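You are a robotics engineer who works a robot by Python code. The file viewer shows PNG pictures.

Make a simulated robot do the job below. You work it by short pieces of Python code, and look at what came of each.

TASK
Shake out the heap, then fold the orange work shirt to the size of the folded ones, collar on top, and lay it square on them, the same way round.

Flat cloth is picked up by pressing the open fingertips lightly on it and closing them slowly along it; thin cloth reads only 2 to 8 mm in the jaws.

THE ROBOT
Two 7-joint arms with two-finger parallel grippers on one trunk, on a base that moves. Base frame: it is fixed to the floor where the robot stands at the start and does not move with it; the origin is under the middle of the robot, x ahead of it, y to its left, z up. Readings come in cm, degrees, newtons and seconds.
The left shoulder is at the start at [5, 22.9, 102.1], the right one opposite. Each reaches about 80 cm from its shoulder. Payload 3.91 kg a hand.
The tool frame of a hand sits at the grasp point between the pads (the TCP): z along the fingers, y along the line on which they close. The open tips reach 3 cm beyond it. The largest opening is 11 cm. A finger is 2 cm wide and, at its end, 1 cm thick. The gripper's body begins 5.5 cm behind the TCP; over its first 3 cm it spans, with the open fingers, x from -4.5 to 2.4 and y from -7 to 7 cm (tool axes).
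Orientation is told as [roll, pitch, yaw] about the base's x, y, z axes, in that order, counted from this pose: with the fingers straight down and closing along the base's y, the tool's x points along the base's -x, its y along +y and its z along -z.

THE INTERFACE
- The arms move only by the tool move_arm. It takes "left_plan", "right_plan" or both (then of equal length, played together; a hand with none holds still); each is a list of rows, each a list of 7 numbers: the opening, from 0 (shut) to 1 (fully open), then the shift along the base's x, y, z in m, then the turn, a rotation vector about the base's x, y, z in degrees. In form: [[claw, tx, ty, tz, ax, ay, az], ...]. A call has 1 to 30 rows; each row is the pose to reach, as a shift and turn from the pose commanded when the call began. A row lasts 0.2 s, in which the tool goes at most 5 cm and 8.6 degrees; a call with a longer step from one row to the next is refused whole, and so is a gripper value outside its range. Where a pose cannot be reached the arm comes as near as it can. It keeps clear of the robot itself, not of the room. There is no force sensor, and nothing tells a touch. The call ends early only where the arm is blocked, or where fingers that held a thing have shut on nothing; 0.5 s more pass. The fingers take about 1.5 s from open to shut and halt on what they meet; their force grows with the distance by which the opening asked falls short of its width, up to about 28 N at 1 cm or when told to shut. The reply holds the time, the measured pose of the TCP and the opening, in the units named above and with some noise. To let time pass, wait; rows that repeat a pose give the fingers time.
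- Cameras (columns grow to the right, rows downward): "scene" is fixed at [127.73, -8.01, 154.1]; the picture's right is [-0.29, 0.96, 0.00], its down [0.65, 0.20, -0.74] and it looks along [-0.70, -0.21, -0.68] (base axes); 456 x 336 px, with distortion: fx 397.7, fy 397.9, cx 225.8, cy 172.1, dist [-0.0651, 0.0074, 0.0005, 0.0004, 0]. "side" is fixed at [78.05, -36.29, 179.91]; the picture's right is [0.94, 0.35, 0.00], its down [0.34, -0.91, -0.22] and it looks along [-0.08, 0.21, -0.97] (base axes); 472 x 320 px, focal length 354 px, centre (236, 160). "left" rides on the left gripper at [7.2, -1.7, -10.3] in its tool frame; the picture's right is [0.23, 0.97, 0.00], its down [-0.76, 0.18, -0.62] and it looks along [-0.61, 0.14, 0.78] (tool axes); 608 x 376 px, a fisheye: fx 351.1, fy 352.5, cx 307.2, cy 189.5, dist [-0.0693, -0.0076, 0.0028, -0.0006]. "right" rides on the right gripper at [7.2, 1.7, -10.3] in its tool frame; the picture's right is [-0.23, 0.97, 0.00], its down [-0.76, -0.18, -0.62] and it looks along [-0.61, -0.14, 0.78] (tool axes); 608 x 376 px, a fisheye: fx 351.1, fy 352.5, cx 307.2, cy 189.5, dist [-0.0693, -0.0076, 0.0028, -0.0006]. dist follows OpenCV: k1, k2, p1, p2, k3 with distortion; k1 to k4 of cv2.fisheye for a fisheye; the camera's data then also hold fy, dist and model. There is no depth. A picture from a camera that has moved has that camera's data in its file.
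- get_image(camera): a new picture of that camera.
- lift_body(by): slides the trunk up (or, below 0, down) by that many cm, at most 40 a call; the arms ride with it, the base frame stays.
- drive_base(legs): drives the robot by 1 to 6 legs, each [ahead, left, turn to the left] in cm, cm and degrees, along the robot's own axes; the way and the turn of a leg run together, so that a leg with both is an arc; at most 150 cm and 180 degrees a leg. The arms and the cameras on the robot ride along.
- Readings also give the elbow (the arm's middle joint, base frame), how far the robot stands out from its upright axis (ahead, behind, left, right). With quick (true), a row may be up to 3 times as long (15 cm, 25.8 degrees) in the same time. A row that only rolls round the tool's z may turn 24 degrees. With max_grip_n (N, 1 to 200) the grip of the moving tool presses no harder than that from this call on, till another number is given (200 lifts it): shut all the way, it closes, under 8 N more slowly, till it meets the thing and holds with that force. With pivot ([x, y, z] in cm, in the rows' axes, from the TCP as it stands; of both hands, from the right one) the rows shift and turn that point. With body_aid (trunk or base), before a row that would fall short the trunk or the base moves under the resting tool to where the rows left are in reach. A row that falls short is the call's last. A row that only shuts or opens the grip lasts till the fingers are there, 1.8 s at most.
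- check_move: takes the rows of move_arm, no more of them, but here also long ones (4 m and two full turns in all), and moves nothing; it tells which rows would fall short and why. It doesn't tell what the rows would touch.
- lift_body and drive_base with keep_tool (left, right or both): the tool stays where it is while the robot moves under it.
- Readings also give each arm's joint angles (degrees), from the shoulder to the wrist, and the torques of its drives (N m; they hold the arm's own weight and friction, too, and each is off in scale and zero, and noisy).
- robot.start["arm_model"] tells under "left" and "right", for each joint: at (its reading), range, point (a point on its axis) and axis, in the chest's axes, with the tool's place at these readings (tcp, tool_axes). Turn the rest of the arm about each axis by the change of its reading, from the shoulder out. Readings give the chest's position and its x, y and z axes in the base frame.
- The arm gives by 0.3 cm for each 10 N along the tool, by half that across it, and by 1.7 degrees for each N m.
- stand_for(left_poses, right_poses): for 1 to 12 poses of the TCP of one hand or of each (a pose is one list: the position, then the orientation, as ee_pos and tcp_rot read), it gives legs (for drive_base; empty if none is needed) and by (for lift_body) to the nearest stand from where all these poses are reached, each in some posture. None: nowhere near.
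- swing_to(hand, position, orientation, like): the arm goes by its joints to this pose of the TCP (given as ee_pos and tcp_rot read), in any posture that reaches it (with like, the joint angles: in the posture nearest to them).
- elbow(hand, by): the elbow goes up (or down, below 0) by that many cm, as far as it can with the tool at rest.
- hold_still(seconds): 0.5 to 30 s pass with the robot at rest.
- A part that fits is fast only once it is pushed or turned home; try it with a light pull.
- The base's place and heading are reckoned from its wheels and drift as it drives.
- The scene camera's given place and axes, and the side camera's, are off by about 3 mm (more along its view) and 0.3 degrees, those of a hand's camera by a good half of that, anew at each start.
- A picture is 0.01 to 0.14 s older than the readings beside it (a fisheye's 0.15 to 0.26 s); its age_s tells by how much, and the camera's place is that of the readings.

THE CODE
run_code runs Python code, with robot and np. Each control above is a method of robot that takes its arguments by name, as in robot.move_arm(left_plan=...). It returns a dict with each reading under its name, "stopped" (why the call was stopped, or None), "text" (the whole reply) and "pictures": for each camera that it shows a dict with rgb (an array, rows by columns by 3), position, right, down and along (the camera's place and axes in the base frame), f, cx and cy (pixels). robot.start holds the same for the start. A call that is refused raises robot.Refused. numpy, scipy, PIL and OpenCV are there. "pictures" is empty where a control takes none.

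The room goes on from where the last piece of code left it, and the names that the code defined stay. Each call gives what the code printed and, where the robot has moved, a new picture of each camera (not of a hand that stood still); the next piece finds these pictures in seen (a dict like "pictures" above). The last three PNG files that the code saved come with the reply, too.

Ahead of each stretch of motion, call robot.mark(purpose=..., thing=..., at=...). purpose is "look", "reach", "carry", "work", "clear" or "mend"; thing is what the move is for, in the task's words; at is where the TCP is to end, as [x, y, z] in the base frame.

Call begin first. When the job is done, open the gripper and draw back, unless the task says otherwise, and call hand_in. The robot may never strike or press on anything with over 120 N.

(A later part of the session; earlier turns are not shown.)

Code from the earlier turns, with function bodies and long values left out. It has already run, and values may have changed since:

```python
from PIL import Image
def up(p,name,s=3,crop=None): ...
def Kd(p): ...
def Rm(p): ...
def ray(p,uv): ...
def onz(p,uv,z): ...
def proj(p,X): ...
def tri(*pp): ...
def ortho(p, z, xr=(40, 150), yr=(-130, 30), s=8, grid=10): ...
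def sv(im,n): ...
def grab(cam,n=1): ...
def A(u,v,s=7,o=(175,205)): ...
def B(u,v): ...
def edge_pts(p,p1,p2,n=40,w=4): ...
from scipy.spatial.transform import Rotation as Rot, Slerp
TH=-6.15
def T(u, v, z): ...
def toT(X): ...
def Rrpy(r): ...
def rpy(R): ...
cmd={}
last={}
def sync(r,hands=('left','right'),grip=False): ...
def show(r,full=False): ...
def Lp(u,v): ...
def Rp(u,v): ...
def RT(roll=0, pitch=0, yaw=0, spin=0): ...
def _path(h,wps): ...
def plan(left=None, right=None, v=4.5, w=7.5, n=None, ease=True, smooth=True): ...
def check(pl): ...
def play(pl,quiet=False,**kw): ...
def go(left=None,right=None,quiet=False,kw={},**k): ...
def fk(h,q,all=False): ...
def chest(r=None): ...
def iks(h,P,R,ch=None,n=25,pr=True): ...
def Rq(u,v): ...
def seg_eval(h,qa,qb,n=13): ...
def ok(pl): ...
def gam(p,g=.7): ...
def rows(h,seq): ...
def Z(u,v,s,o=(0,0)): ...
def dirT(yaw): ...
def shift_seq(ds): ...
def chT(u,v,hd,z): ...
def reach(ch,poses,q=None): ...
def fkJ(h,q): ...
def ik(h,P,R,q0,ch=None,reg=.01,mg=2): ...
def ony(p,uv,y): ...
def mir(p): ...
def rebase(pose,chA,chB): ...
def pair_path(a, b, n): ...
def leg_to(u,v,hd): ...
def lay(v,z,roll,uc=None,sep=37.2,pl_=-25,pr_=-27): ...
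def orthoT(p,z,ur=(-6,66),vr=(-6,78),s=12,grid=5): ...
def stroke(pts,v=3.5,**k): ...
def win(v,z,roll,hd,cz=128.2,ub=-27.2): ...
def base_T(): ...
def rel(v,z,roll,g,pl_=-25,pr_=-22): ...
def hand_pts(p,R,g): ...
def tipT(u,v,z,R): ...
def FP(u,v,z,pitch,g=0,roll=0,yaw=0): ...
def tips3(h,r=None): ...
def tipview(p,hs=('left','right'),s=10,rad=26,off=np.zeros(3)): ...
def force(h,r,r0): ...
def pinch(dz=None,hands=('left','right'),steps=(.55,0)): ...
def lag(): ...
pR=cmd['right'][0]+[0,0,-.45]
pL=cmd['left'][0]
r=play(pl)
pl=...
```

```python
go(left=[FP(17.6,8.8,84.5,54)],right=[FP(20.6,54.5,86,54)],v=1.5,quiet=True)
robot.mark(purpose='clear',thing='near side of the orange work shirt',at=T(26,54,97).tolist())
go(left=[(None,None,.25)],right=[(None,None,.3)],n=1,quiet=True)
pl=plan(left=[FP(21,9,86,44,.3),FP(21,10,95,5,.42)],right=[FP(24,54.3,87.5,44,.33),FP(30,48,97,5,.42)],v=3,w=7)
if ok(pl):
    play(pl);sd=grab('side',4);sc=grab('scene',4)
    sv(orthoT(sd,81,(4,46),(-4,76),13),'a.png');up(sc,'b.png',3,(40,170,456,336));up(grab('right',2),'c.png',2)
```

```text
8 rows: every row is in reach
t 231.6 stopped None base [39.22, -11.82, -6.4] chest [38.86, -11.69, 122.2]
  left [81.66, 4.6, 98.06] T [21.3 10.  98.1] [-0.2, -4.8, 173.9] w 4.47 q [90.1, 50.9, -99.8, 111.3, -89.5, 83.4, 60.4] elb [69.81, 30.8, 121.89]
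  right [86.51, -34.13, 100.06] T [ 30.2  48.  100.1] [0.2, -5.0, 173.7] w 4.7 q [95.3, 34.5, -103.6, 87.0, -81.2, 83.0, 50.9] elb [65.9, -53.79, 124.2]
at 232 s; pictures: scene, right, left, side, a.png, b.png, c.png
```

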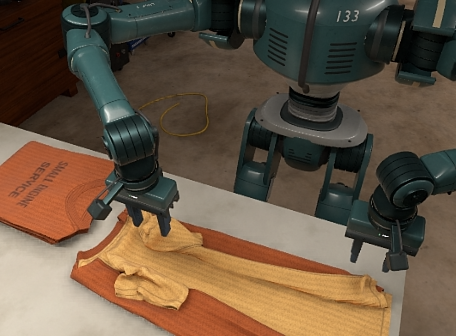

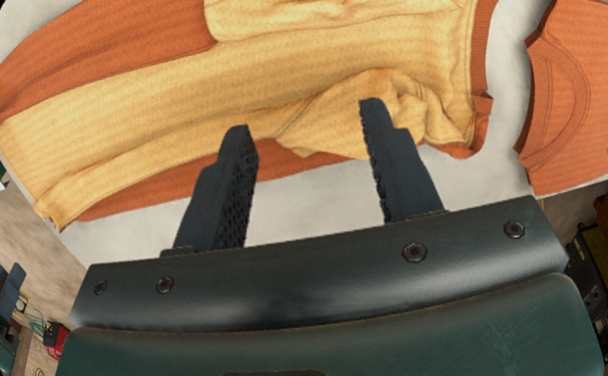

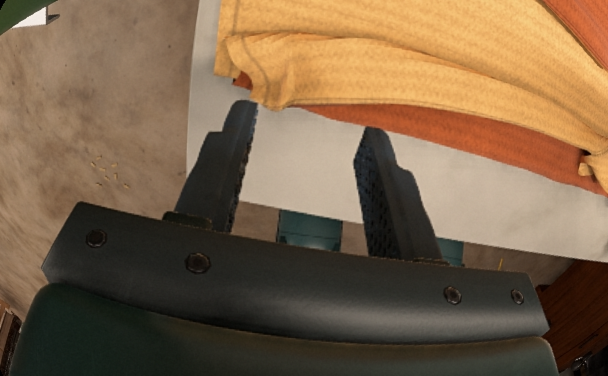

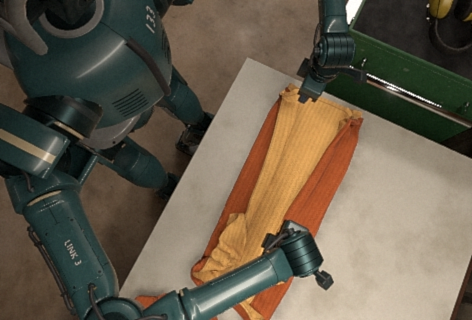

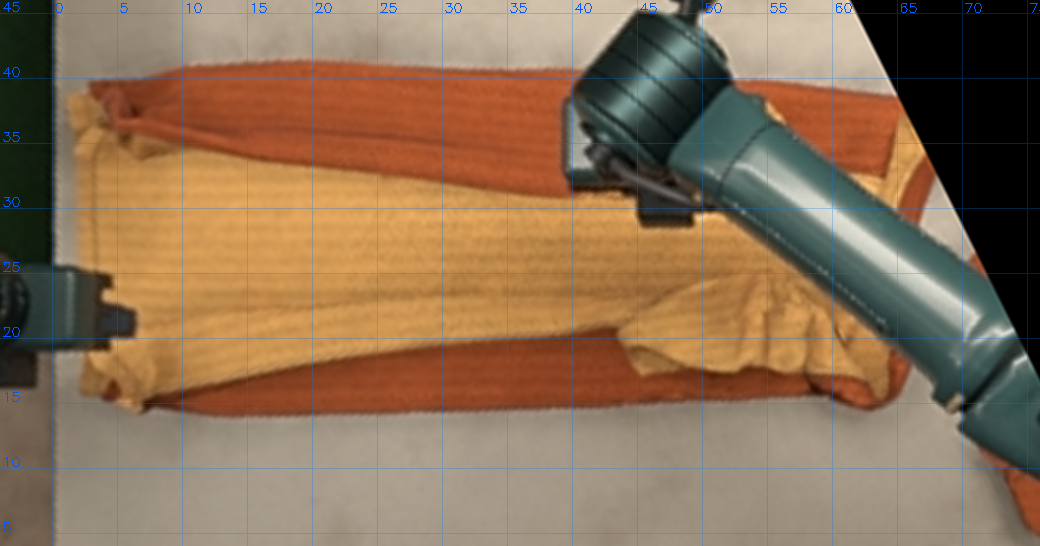

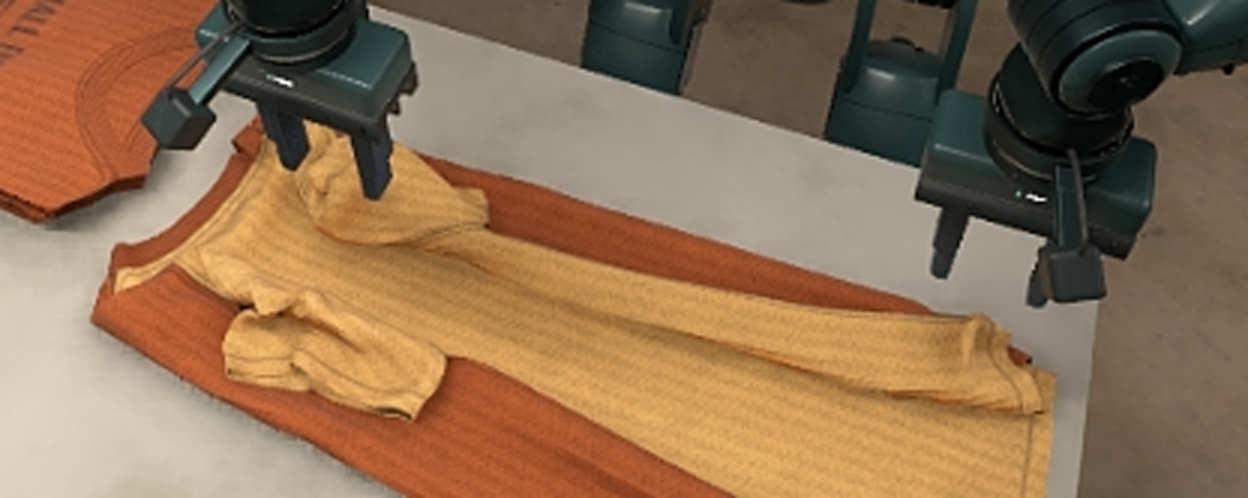

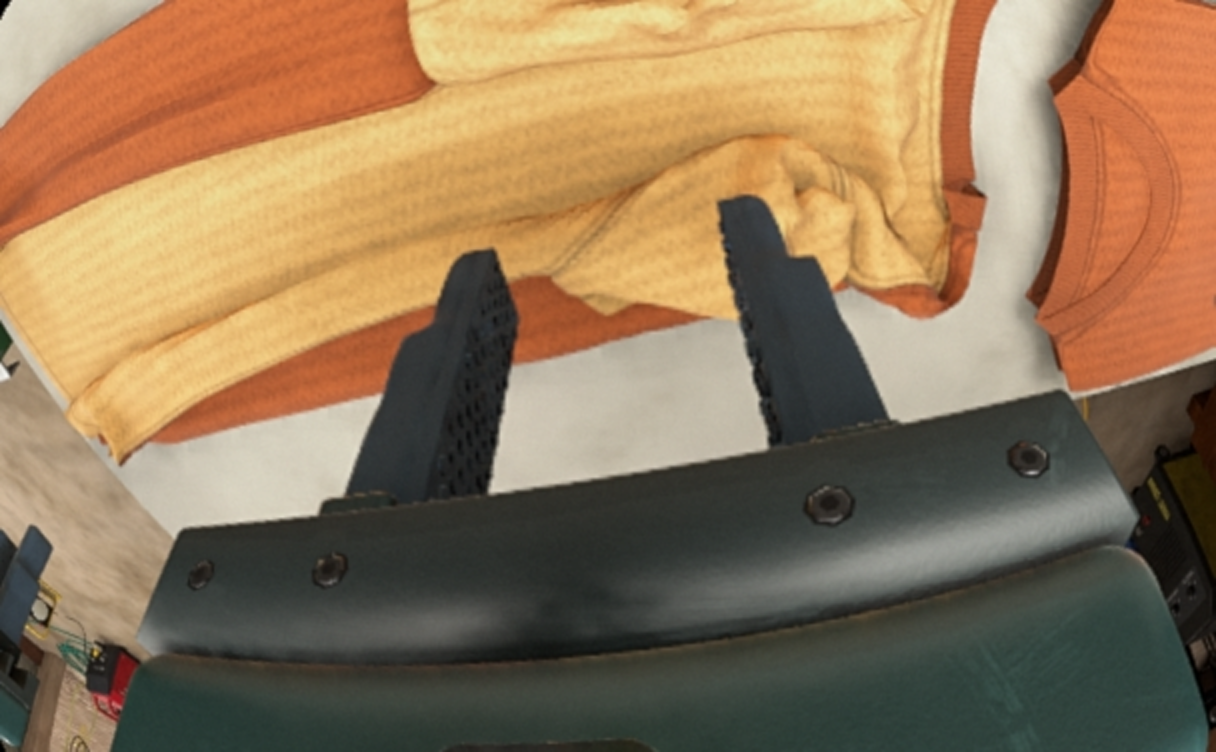

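```python
def HP(u,v,z,roll,side,pitch=0,g=0):
    # closing along u; side=+1: camera on the right, -1: on the left; roll>0: wrist to the right
    R=Rot.from_euler('z',TH,degrees=True).as_matrix()@Rot.from_euler('x',roll,degrees=True).as_matrix()@Rot.from_euler('y',pitch,degrees=True).as_matrix()@Rrpy([0,0,90*side])
    return (tipT(u,v,z,R),R,g)
def rng(h,pose_fn,hd,ub,cz,seeds,dvs=range(-50,31,4)):
    okd=[]
    for dv in dvs:
        p=pose_fn(dv)
        for s in seeds:
            q,e,_=ik(h,p[0],p[1],s,chT(ub,0,hd,cz),mg=4)
            if e<.3 and q[3]>25: okd.append(dv);break
    return (min(okd),max(okd)) if okd else None
for hd,ub in((0,-19.5),(15,-22.5),(30,-25.5),(50,-27)):
    for z,roll in((80,0),(104,25),(86,55)):
        sL=lambda j7:[[95,25,-100,90,-90,75,j7]]
        print('hd',hd,'z',z,'roll',roll,
          'L camR',rng('left',lambda v:HP(15.5,v,z,roll,1,-8),hd,ub,118,sL(-60)),
          'L camL',rng('left',lambda v:HP(15.5,v,z,roll,-1,-8),hd,ub,118,sL(120)),
          'R camR',rng('right',lambda v:HP(39.3,v,z,roll,1,0),hd,ub,118,sL(-160)+sL(140)),
          'R camL',rng('right',lambda v:HP(39.3,v,z,roll,-1,0),hd,ub,118,sL(-60)))
```

```text
hd 0 z 80 roll 0 L camR (-50, 18) L camL (-50, 18) R camR (2, 30) R camL (2, 30)
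hd 0 z 104 roll 25 L camR (-50, 10) L camL (-50, 2) R camR (-10, 30) R camL (-10, 30)
hd 0 z 86 roll 55 L camR (-50, -6) L camL (-50, -42) R camR (-14, 22) R camL (-14, 22)
hd 15 z 80 roll 0 L camR (-50, 10) L camL (-50, 10) R camR (-6, 30) R camL (-6, 30)
hd 15 z 104 roll 25 L camR (-50, -2) L camL (-50, -2) R camR (-18, 30) R camL (-18, 30)
hd 15 z 86 roll 55 L camR (-50, -14) L camL (-50, -26) R camR (-22, 26) R camL (-22, 26)
hd 30 z 80 roll 0 L camR (-50, -2) L camL (-50, -2) R camR (-14, 30) R camL (-14, 30)
hd 30 z 104 roll 25 L camR (-50, -10) L camL (-50, -10) R camR (-26, 30) R camL (-26, 30)
hd 30 z 86 roll 55 L camR (-50, -22) L camL (-50, -22) R camR (-30, 26) R camL (-30, 26)
hd 50 z 80 roll 0 L camR (-38, -22) L camL (-38, -22) R camR (-22, 30) R camL (-22, 30)
hd 50 z 104 roll 25 L camR (-50, -30) L camL (-50, -30) R camR (-34, 30) R camL (-34, 30)
hd 50 z 86 roll 55 L camR (-50, -42) L camL (-50, -42) R camR (-38, 26) R camL (-38, 26)
at 232 s; pictures: none, as the robot has not moved
```

```python
Xc,e=tri((sd,(325,279)),(sc,(99,208)));print('camera in tool',(Rrpy(last['right_tcp_rot']).T@(Xc-last['right_ee_pos'])).round(1),e)
vb=base_T()[1]
pl=plan(left=[HP(15.5,vb+7,90,0,1,-8,.42)],right=[HP(39,vb+7,90,14,-1,0,.42)])
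robot.mark(purpose='reach',thing='hem corners of the orange work shirt',at=T(39,7,83).tolist())
q=reach(chT(-19.3,3.5,0,122),[(HP(15.3,7,80.3,0,1,-8),HP(39.3,7.3,80.3,14,-1,0))],{'left':np.array([80,25,-100,90,-90,75,-60.]),'right':np.array([80,25,-100,50,-90,75,-60.])})
q=reach(chT(-19.3,3.5,0,110),[(HP(15.3,7,80.3,0,1,-8),HP(39.3,7.3,80.3,14,-1,0))],q)
ok(pl)
```

```text
camera in tool [  8.6   1.8 -12. ] [0.03, 0.03]
l [15.  7. 83.] e0.0 q[65, 9, -102, 100, -126, 81, 7] el[ 13. -22. 108.] | r [39.  8. 83.] e0.0 q[71, 5, -94, 38, -85, 64, -60] el[ 15.  27. 112.] | 
l [15.  7. 83.] e0.0 q[75, 10, -92, 110, -113, 92, 10] el[ 16. -23. 102.] | r [39.  8. 83.] e0.0 q[82, 13, -92, 55, -83, 73, -50] el[ 16.  31. 106.] | 
14 rows: every row is in reach
at 232 s; pictures: scene, side
```

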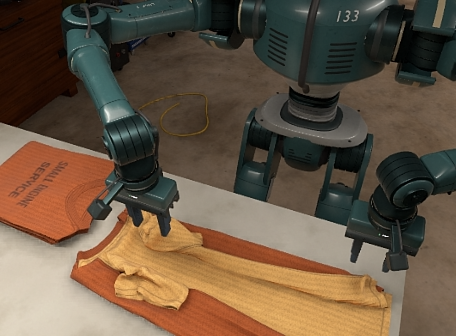

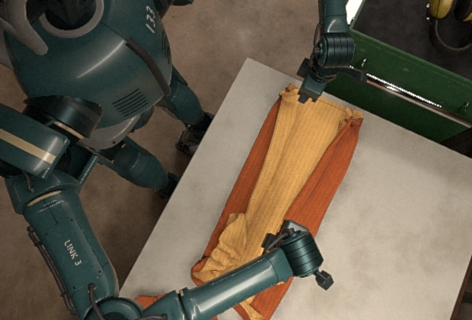

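```python
r=play(pl)
if not r.get('bad'):
    r=robot.drive_base(legs=[leg_to(-19.6,4,0)]);show(r);sync(r);print(base_T())
    L=grab('left',3);Rr=grab('right',3);sd=grab('side',3);sc=grab('scene',3)
    sv(np.hstack([orthoT(L,80.8,(6,26),(-4,20),24,2),orthoT(Rr,80.8,(28,48),(-4,20),24,2)]),'a.png')
    sv(np.vstack([tipview(sd),tipview(sc)]),'b.png')
```

```text
t 234.8 stopped None base [39.22, -11.82, -6.4] chest [38.87, -11.7, 121.92]
  left [72.52, -22.45, 92.98] T [15.1 37.9 93. ] [-8.2, 0.0, 83.8] w 4.47 q [86.2, 1.6, -105.2, 102.0, -105.3, 77.7, 13.8] elb [77.01, 5.99, 119.32]
  right [96.17, -25.74, 93.0] T [38.9 38.6 93. ] [0.0, 14.3, -96.3] w 4.7 q [81.0, 16.8, -94.5, 56.7, -81.9, 70.3, -52.5] elb [70.2, -45.32, 117.02]
t 238.7 stopped stopped in leg 1: the robot was blocked (the scanner: something stands in the base's way); the commanded pose is now the measured one base [39.27, -6.31, -6.6] chest [39.35, -6.12, 121.93]
  left [73.04, -16.82, 93.0] T [15.  32.3 93. ] [-8.1, 0.1, 83.9] w 4.47 q [86.2, 1.7, -105.2, 102.0, -105.3, 77.7, 13.9] elb [77.51, 11.69, 119.41]
  right [96.67, -20.08, 92.95] T [38.8 33.  93. ] [0.0, 14.3, -96.4] w 4.7 q [81.0, 16.8, -94.5, 56.9, -82.0, 70.3, -52.2] elb [70.7, -39.71, 116.99]
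time: 238.7
left_ee_pos: [73.04, -16.82, 93.0]
left_tcp_rot: [-8.1, 0.1, 83.9]
left_gripper_width: 4.47
left_joint angles: [86.2, 1.7, -105.2, 102.0, -105.3, 77.7, 13.9]
left_joint torques: [13.1, 0.41, 6.44, 0.9, -0.27, 0.11, -0.1]
left_elbow: [77.51, 11.69, 119.41]
right_ee_pos: [96.67, -20.08, 92.95]
right_tcp_rot: [0.0, 14.3, -96.4]
right_gripper_width: 4.7
right_joint angles: [81.0, 16.8, -94.5, 56.9, -82.0, 70.3, -52.2]
right_joint torques: [16.26, -0.59, 5.52, -0.15, 0.07, -0.14, -0.05]
right_elbow: [70.7, -39.71, 116.99]
trunk travel left (down, up): [-43.9, 6.4]
robot x, y, heading: [39.27, -6.31, -6.6]
stands out: [64.0, 30.0, 30.0, 36.0]
chest position: [39.35, -6.12, 121.93]
ches
[-19.7  25.4  -0.4]
at 239 s; pictures: scene, right, left, side, a.png, b.png
```

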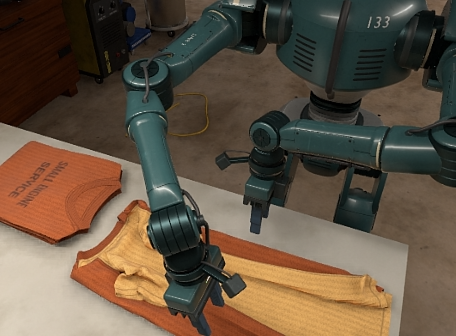

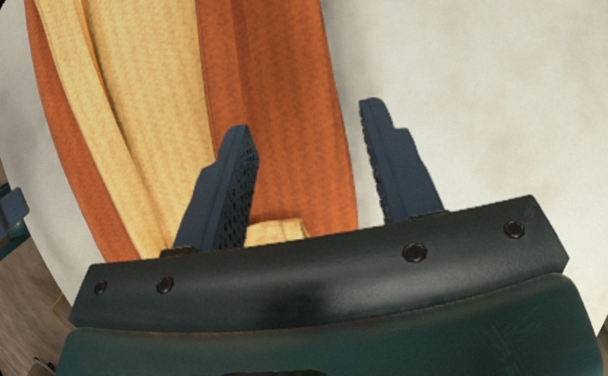

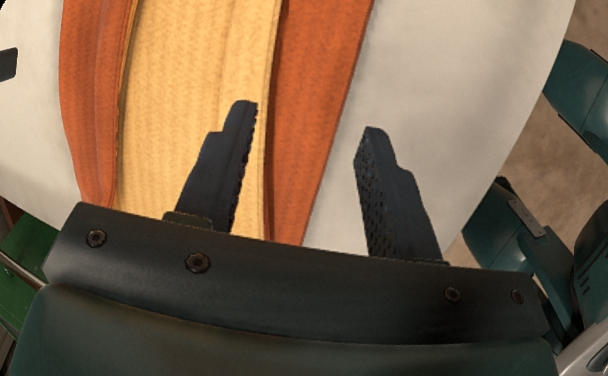

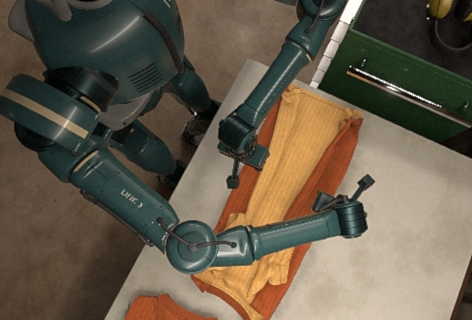

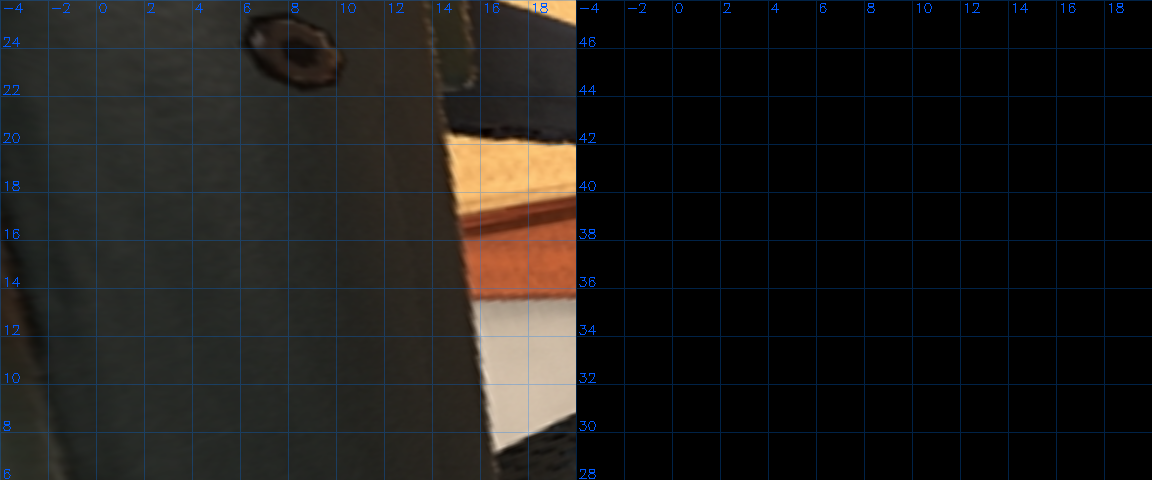

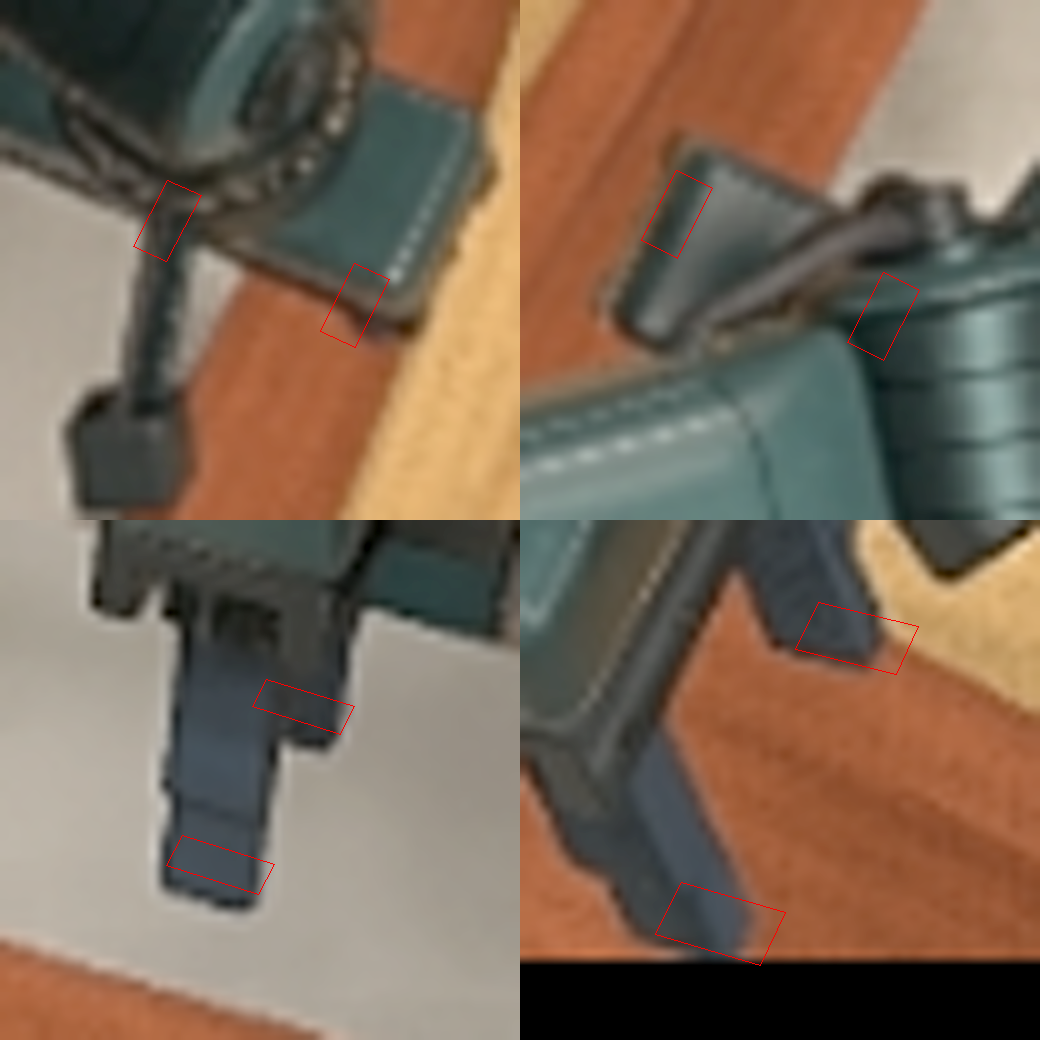

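```python
chG=chT(-27,17,30,chest()[0][2])
tL=rebase(HP(15.5,11,90,0,1,-8,.42),chG,chest());tR=rebase(HP(39,12,90,14,-1,0,.42),chG,chest())
q=reach(chG,[(HP(15.3,7,80.3,0,1,-8),HP(39.3,7.3,80.3,14,-1,0)),(HP(15.3,14,92,10,1,-8),HP(39.3,14,92,20,-1,-10))])
pl=plan(left=[tL],right=[tR])
robot.mark(purpose='reach',thing='hem corners of the orange work shirt',at=T(39,7,83).tolist())
if ok(pl):
    r=play(pl)
    h0=base_T()[2];l1=leg_to(-27,25.4,h0)
    r=robot.drive_base(legs=[l1]);sync(r);last.update(r)
    if not r['stopped']: r=robot.drive_base(legs=[leg_to(-27,17,30)])
    show(r);sync(r);print(base_T())
    L=grab('left',3);Rr=grab('right',3);sd=grab('side',3);sc=grab('scene',3)
    sv(np.hstack([orthoT(L,80.8,(6,26),(-4,20),24,2),orthoT(Rr,80.8,(28,48),(-4,20),24,2)]),'a.png')
    sv(np.vstack([tipview(sd),tipview(sc)]),'b.png')
```

```text
l [15.  7. 83.] e0.0 q[75, -9, -111, 71, -106, 63, -33] el[ -6. -14. 114.] | r [39.  8. 83.] e0.0 q[71, 26, -94, 41, -81, 60, -50] el[ 18.  31. 112.] | 
l [15. 15. 95.] e0.2 q[75, -21, -91, 70, -117, 94, -30] el[ -4.  -8. 114.] | r [39. 15. 95.] e0.0 q[80, 53, -92, 80, -92, 57, -32] el[ 18.  45. 118.] | 
6 rows: every row is in reach
t 240.4 stopped None base [39.27, -6.31, -6.6] chest [39.35, -6.11, 121.93]
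  left [76.76, -26.41, 92.96] T [19.7 41.4 93. ] [-7.9, 0.0, 53.5] w 4.47 q [84.4, -12.3, -103.2, 76.0, -99.5, 73.1, -29.2] elb [75.38, 4.39, 118.58]
  right [94.87, -42.02, 92.91] T [39.4 55.  92.9] [0.0, 13.9, -126.6] w 4.7 q [80.1, 42.7, -93.2, 63.7, -82.9, 67.1, -41.0] elb [63.31, -51.5, 117.71]
t 243.9 stopped None base [33.5, 2.62, 23.3] chest [33.27, 2.53, 121.93]
  left [75.8, 3.53, 92.96] T [15.5 11.7 93. ] [-7.9, 0.0, 83.4] w 4.47 q [84.5, -12.2, -103.2, 76.1, -99.6, 73.1, -29.1] elb [59.29, 29.6, 118.59]
  right [99.34, -1.05, 92.93] T [39.4 13.8 92.9] [0.1, 13.9, -96.8] w 4.7 q [80.2, 42.7, -93.3, 63.7, -83.0, 67.1, -41.0] elb [76.58, -24.9, 117.7]
[-26.4  17.2  29.4]
at 244 s; pictures: scene, right, left, side, a.png, b.png
```

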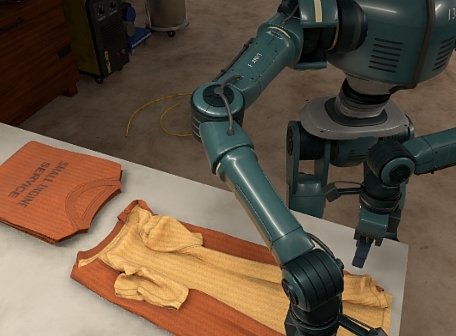

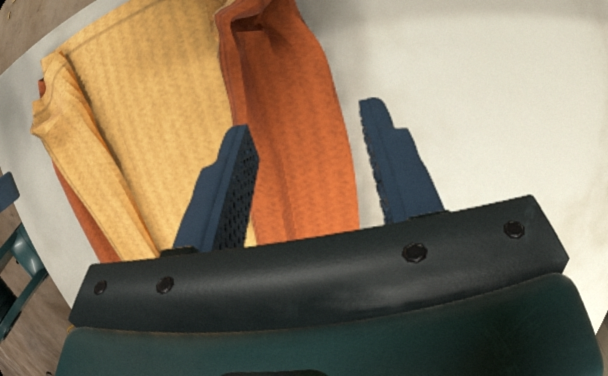

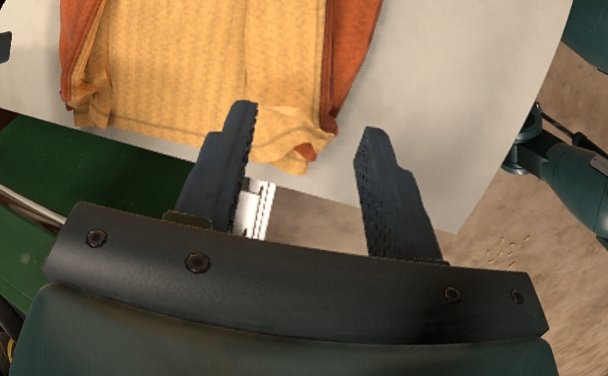

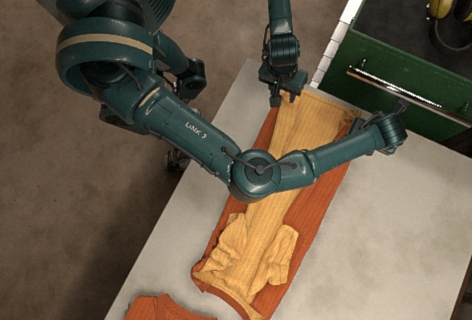

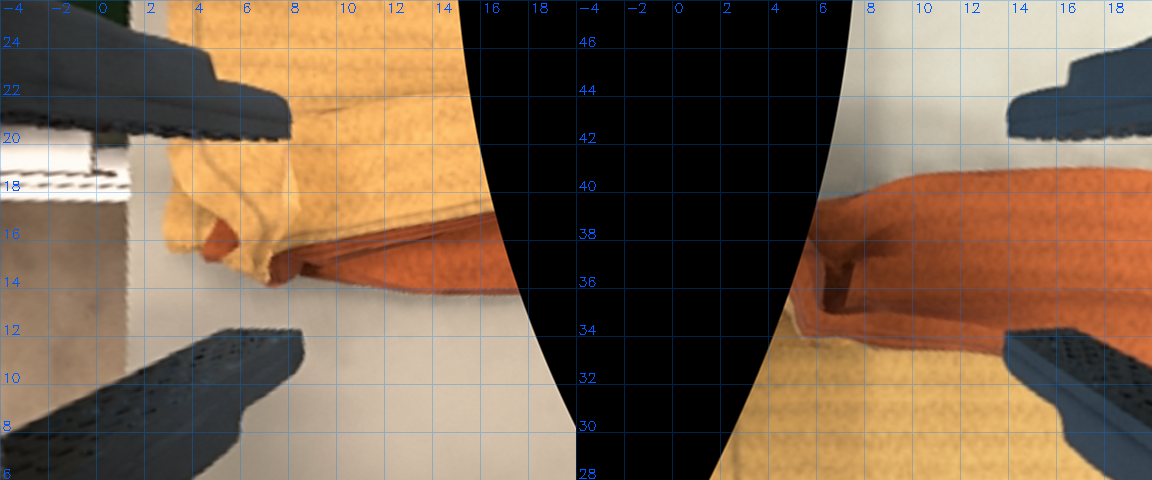

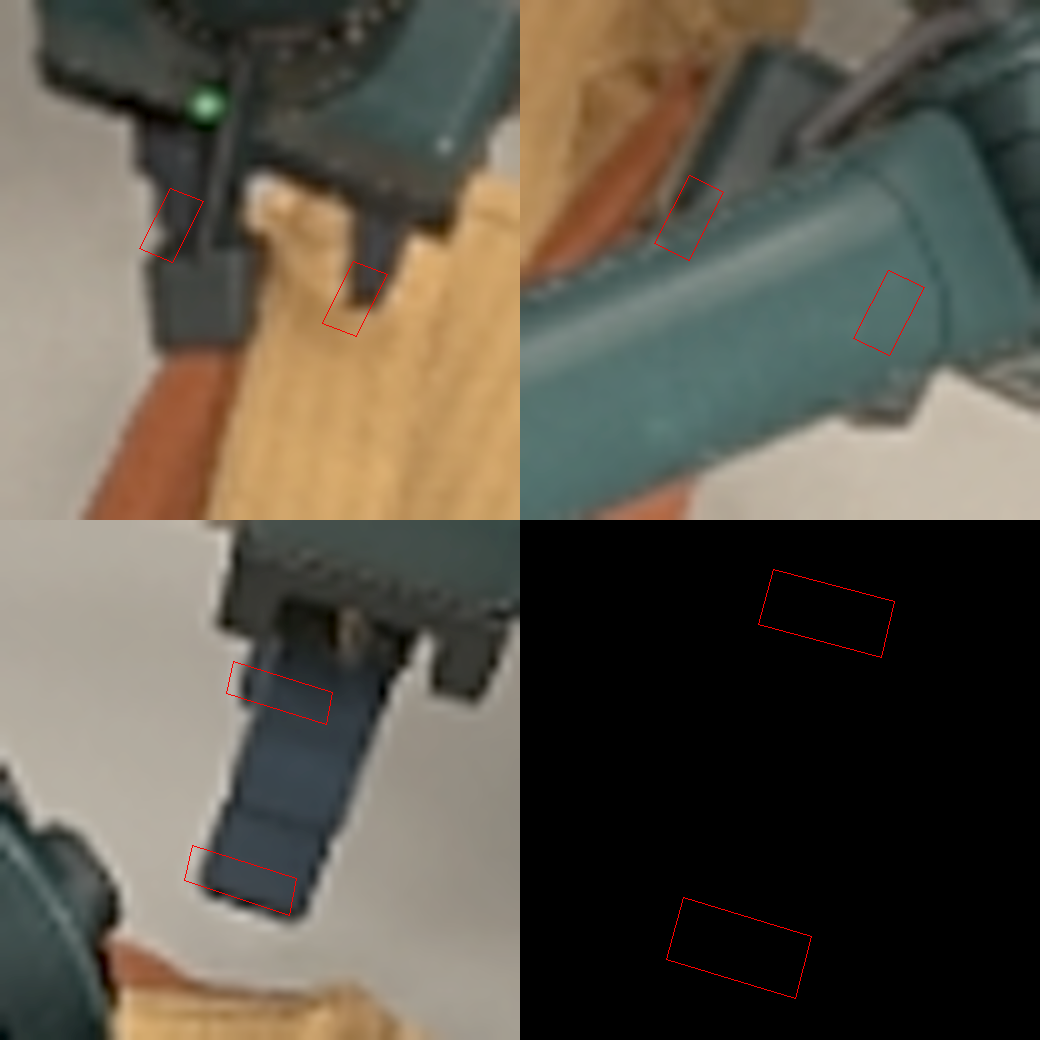

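```python
r0=dict(last)
pl=plan(left=[HP(16.0,8,85,0,1,-8,.42),HP(16.1,7.2,80.15,0,1,-8,.42)],right=[HP(38.5,9,85,14,-1,4,.42),HP(38.4,7.6,80.3,14,-1,6,.42)],v=2.5)
if ok(pl):
    play(pl);lg=lag()
    up(grab('left',2),'a.png',3,(160,40,460,240));up(grab('right',2),'b.png',3,(160,40,460,240))
```

```text
6 rows: every row is in reach
t 245.5 stopped None base [33.5, 2.64, 23.3] chest [33.22, 2.51, 121.97]
  left [76.43, 7.96, 83.29] T [15.7  7.3 83.3] [-8.1, 0.0, 83.9] w 4.47 q [75.1, -8.6, -110.5, 70.2, -105.7, 63.6, -33.6] elb [58.11, 31.21, 113.5]
  right [99.18, 4.43, 83.28] T [38.7  8.3 83.3] [-6.1, 14.0, -96.1] w 4.7 q [70.0, 22.3, -90.5, 32.4, -77.3, 66.5, -56.3] elb [76.31, -14.5, 111.9]
left lag 0.17 F [1.2 0.7 4.1]
right lag 0.09 F [ 1.3  2.2 -1.4]
at 246 s; pictures: scene, right, left, side, a.png, b.png
```

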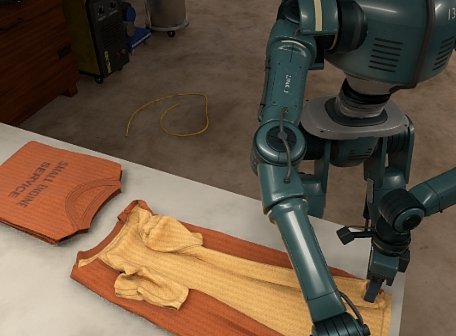

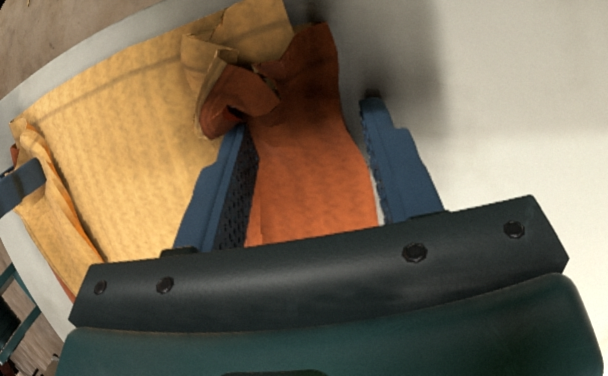

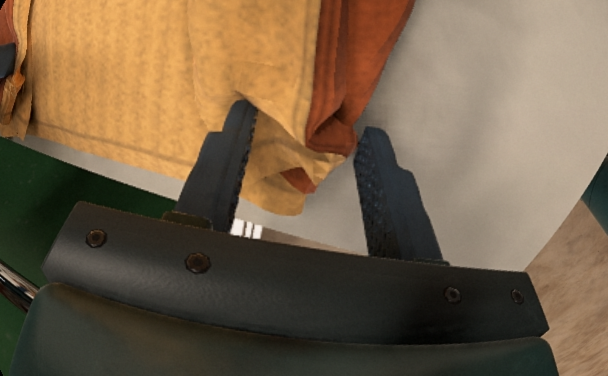

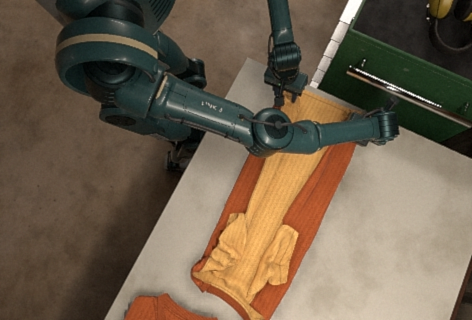

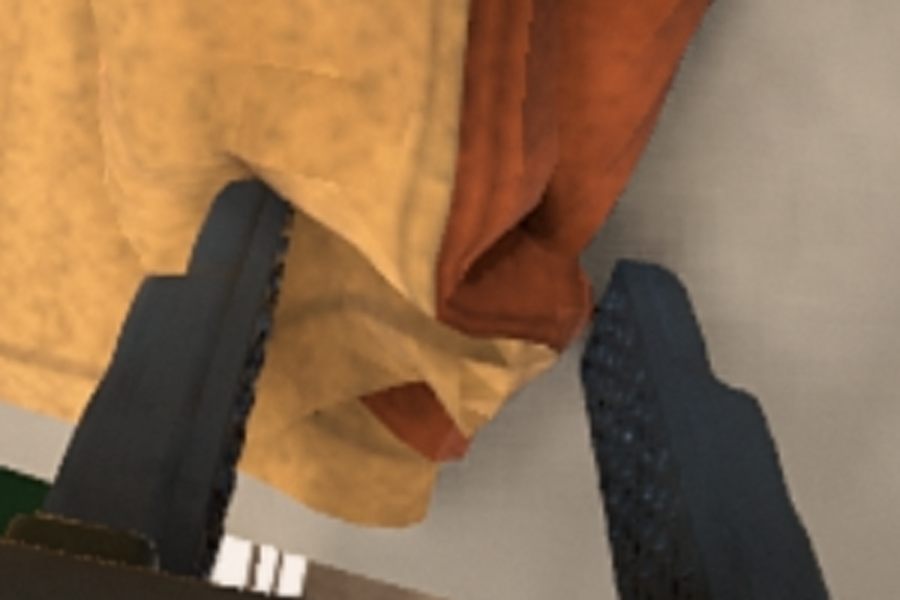

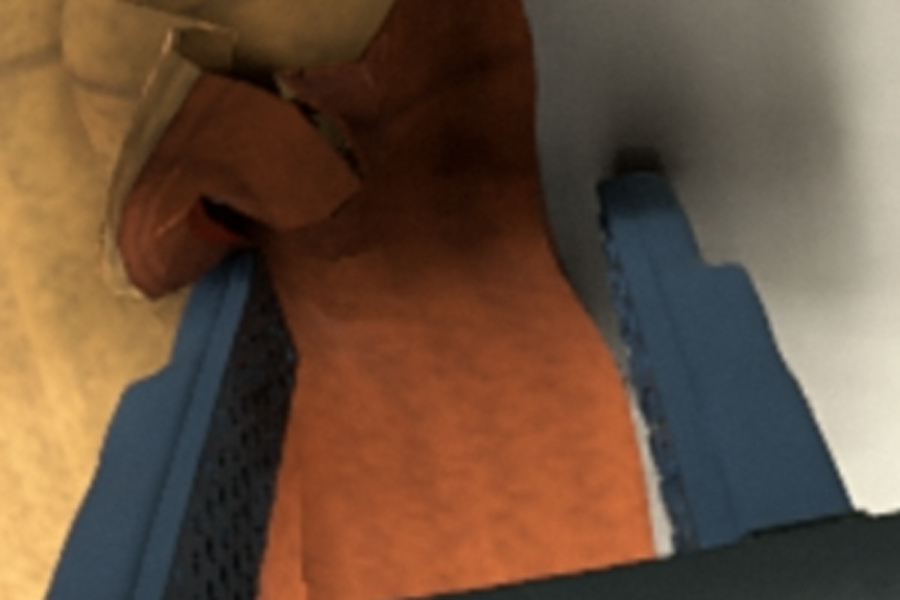

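```python
pR=cmd['right'][0]+[0,0,-.15];pL=cmd['left'][0]
pl={'left':[(pL,cmd['left'][1],g) for g in(.42,.2,0)],'right':[(pR,cmd['right'][1],g) for g in(.42,.2,0)]}
r=play(pl);lag()
robot.mark(purpose='work',thing='fold the hem of the orange work shirt up to the shoulders',at=T(39,56,87).tolist())
if min(r['left_gripper_width'],r['right_gripper_width'])>.15:
    for vv in(16,15,14,13):
        pl=plan(left=[HP(15.6,10,86,0,1,-10),HP(15.2,vv,95.5,2,1,-14)],right=[HP(38.9,10.4,86,14,-1,0),HP(39.2,vv+.5,95.5,18,-1,-10)],v=3)
        if ok(pl):
            play(pl);sd=grab('side',3);sc=grab('scene',3)
            sv(orthoT(sd,81,(4,46),(-4,76),13),'a.png');up(sc,'b.png',3,(140,130,456,336));break
```

```text
t 251.8 stopped None base [33.5, 2.64, 23.3] chest [33.17, 2.52, 121.96]
  left [76.39, 7.95, 83.47] T [15.7  7.3 83.5] [-8.2, -0.1, 83.8] w 0.82 q [75.3, -8.6, -110.5, 70.4, -105.6, 63.8, -33.6] elb [58.11, 31.21, 113.6]
  right [99.1, 4.51, 83.34] T [38.6  8.3 83.3] [-5.9, 14.3, -96.1] w 0.45 q [70.0, 22.8, -90.5, 33.5, -77.3, 66.0, -55.8] elb [76.31, -14.79, 111.91]
left lag 0.35 F [-0.1  1.8  7.1]
right lag 0.3 F [-0.7  1.8  1.5]
7 rows: every row is in reach
t 253.8 stopped None base [33.5, 2.64, 23.3] chest [33.28, 2.51, 121.92]
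  left [74.25, -0.75, 98.5] T [14.5 16.1 98.5] [-14.0, -2.1, 84.0] w 0.68 q [90.6, -17.1, -99.7, 81.1, -102.0, 77.4, -19.1] elb [59.82, 27.0, 121.92]
  right [98.15, -4.64, 98.33] T [38.6 17.5 98.3] [10.1, 18.1, -96.0] w 0.45 q [84.1, 56.9, -91.9, 84.0, -91.2, 62.2, -31.9] elb [73.9, -31.91, 119.9]
at 254 s; pictures: scene, right, left, side, a.png, b.png
```

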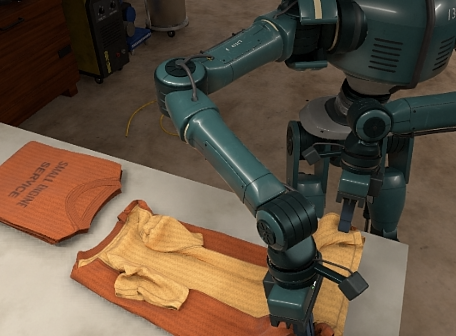

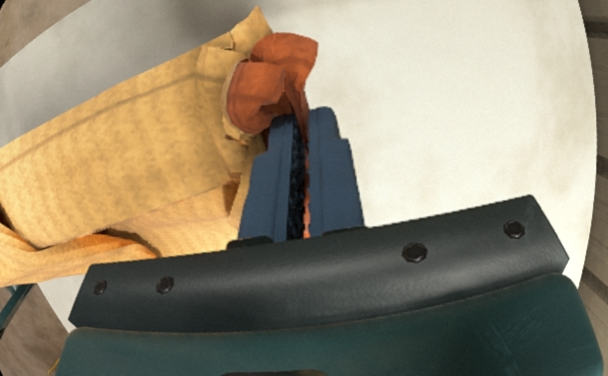

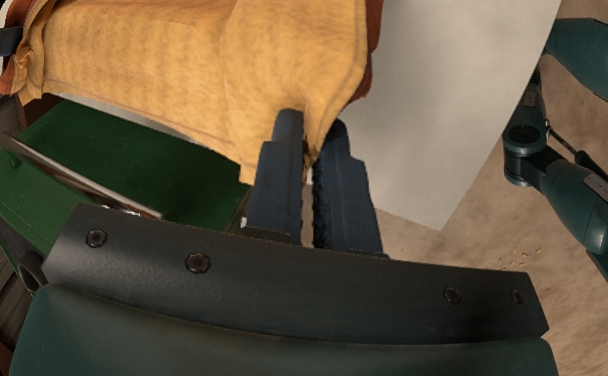

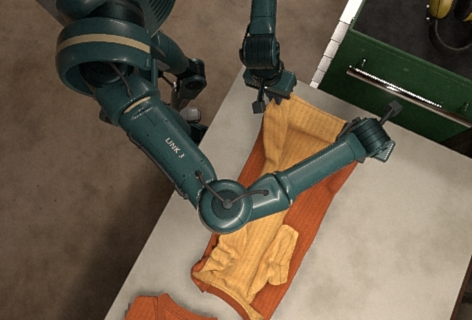

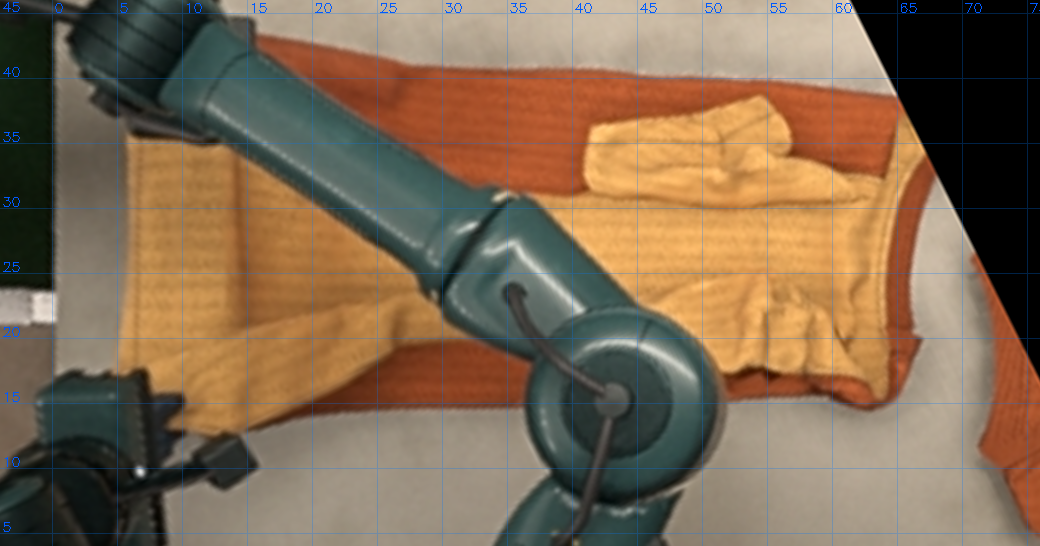

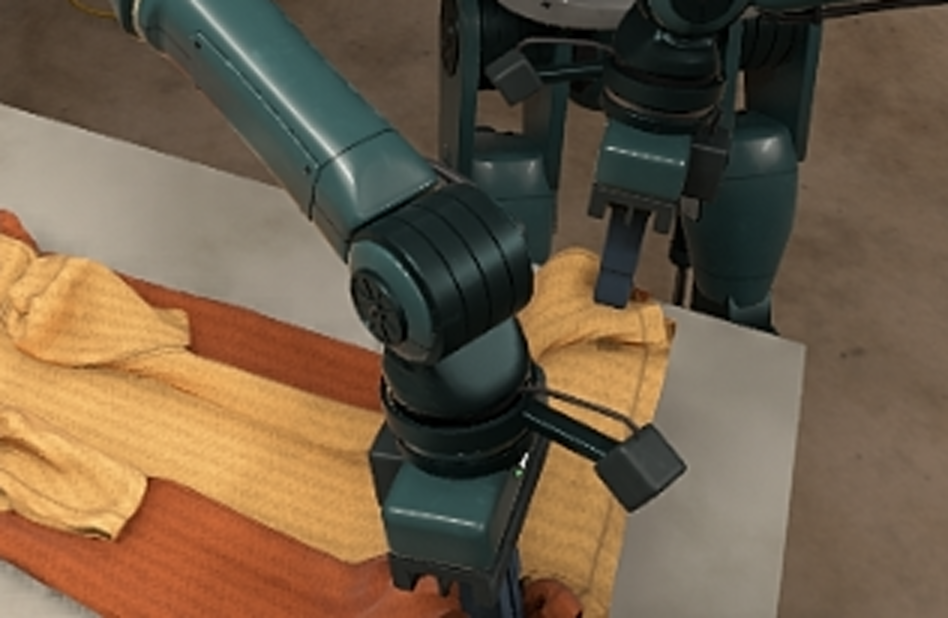

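```python
b=base_T()
r=robot.drive_base(legs=[leg_to(b[0],b[1]+25,b[2])]);show(r);sync(r);print(base_T())
sd=grab('side',3);sc=grab('scene',3)
sv(orthoT(sd,81,(4,46),(10,76),13),'a.png');up(sc,'b.png',3,(40,130,400,336))
```

```text
t 256.5 stopped None base [30.78, -22.3, 23.2] chest [30.57, -22.17, 121.93]
  left [71.56, -25.57, 98.44] T [14.4 41.1 98.4] [-14.0, -2.2, 83.7] w 0.65 q [90.5, -17.1, -99.8, 81.1, -102.1, 77.3, -19.1] elb [57.2, 2.42, 121.9]
  right [95.42, -29.57, 98.28] T [38.6 42.5 98.3] [10.0, 18.2, -96.3] w 0.45 q [84.0, 56.8, -91.9, 83.9, -91.1, 62.2, -32.0] elb [71.11, -56.58, 119.91]
[-26.4  42.2  29.4]
at 257 s; pictures: scene, right, left, side, a.png, b.png
```

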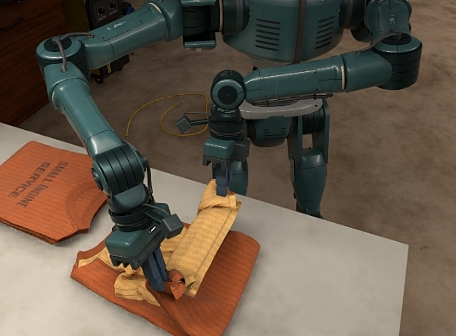

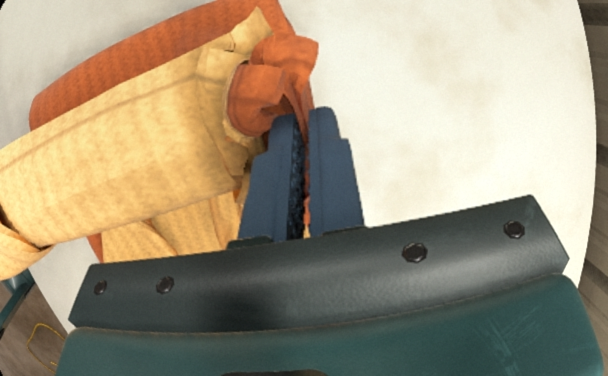

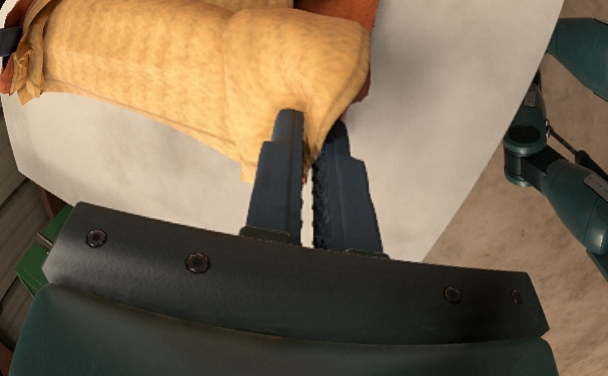

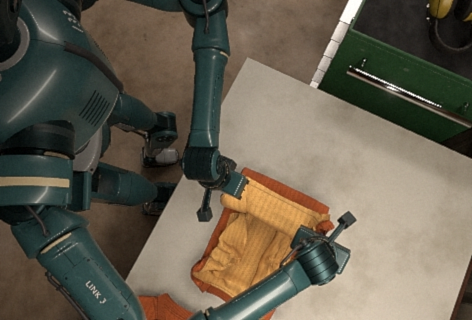

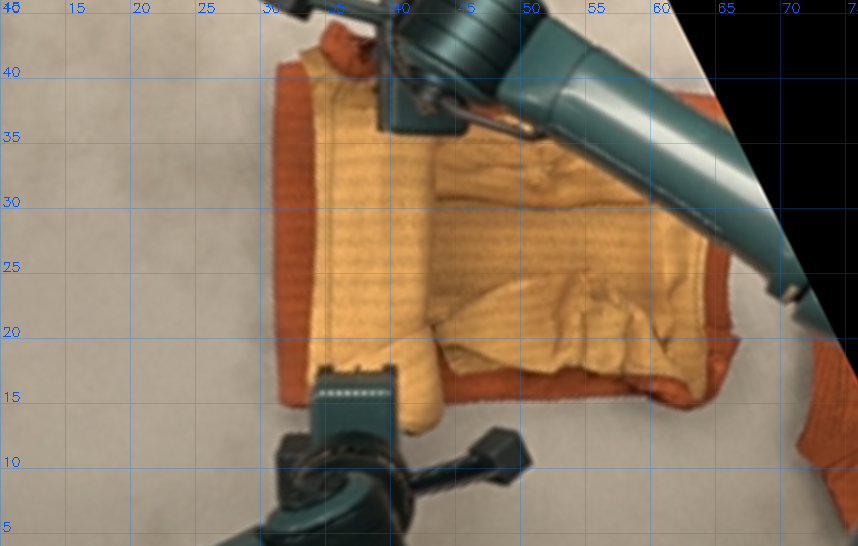

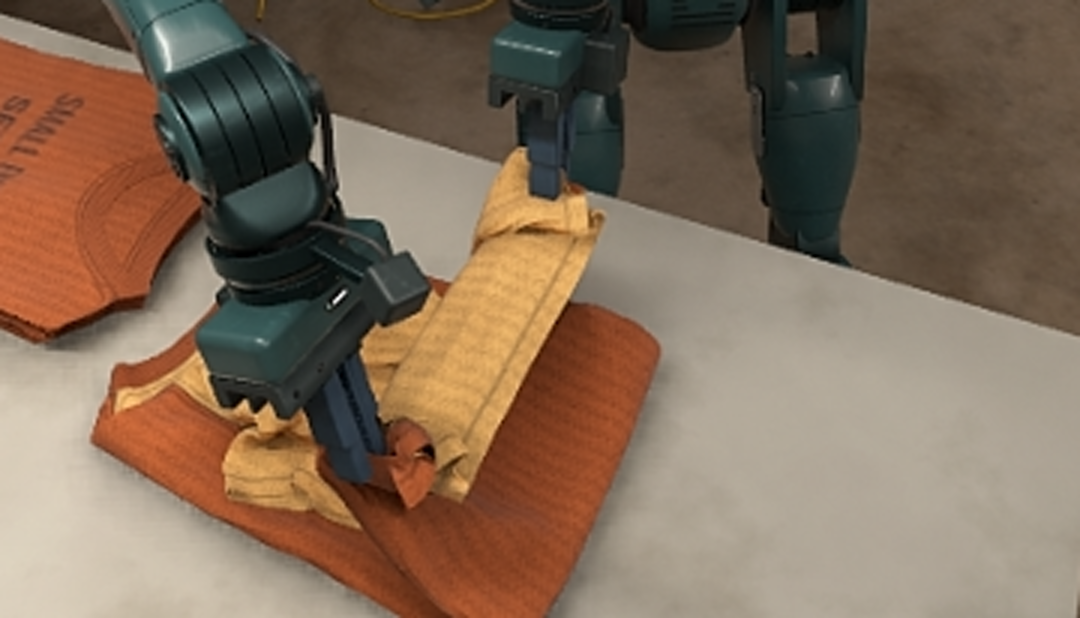

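```python
for hd,ub in((12,-22),(25,-25)):
  for vb in(64,68,72,76):
    ch=chT(ub,vb,hd,122);q={h:np.array(last[h+'_joint angles']) for h in('left','right')};s=''
    for pr in[(cmd['left'],cmd['right']),(HP(15.3,47,95,20,1,-10),HP(39.2,47.5,95,32,-1,-10)),(HP(15.5,56.5,86,48,1,-5),HP(39,57,86,58,-1,-5))]:
        for h,p in zip(('left','right'),pr):
            q[h],e,_=ik(h,p[0],p[1],q[h],ch,reg=.03,mg=3);s+=' %s%.1f(%d)'%(h[0],e,q[h][3])
    print(hd,vb,s)
```

```text
12 64  l0.0(124) r0.0(22) l0.0(113) r0.0(58) l0.0(69) r0.0(54)
12 68  l0.0(123) r2.1(21) l0.0(116) r0.0(48) l0.0(77) r0.0(50)
12 72  l0.0(122) r4.5(21) l0.0(118) r0.0(34) l0.0(84) r0.0(44)
12 76  l0.0(120) r7.3(25) l0.0(119) r1.0(21) l0.0(89) r0.0(35)
25 64  l0.0(104) r0.0(45) l0.0(94) r0.0(68) l5.2(66) r0.0(62)
25 68  l0.0(104) r0.0(27) l0.0(97) r0.0(61) l2.3(64) r0.0(59)
25 72  l0.0(103) r1.8(21) l0.0(99) r0.0(51) l0.0(63) r0.0(55)
25 76  l0.0(101) r4.2(21) l0.0(100) r0.0(38) l0.0(69) r0.0(49)
at 257 s; pictures: none, as the robot has not moved
```

```python
print(base_T(), last.keys())
```

```text
[-26.4  42.2  29.4] dict_keys(['stopped', 'text', 'time', 'left_ee_pos', 'left_tcp_rot', 'left_gripper_width', 'left_joint angles', 'left_joint torques', 'left_elbow', 'right_ee_pos', 'right_tcp_rot', 'right_gripper_width', 'right_joint angles', 'right_joint torques', 'right_elbow', 'trunk travel left (down, up)', 'robot x, y, heading', 'stands out', 'chest position', 'chest axes', 'pictures', 'right hand out of reach, approached as far as the arm can', "left joints allow a turn about the tool's z of", "right joints allow a turn about the tool's z of", 'stopped in leg 1', 'stopped in leg 2', 'left hand out of reach, approached as far as the arm can'])
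at 257 s; pictures: none, as the robot has not moved
```

```python
ps=grab('side',3); pc=grab('scene',3)
up(ps,'a.png',3); up(pc,'b.png',3)
Image.fromarray(orthoT(ps,80.5,ur=(-2,52),vr=(15,95),s=14)).save('c.png')
for h in('left','right'): print(h,toT(cmd[h][0]).round(1),cmd[h][2],last[h+'_joint angles'],last[h+'_gripper_width'])
print(last['trunk travel left (down, up)'],last['chest position'])
```

```text
left [14.4 41.1 98.4] 0.0 [90.5, -17.1, -99.8, 81.1, -102.1, 77.3, -19.1] 0.65
right [38.6 42.5 98.3] 0.0 [84.0, 56.8, -91.9, 83.9, -91.1, 62.2, -32.0] 0.45
[-43.9, 6.4] [30.57, -22.17, 121.93]
at 257 s; pictures: a.png, b.png, c.png
```

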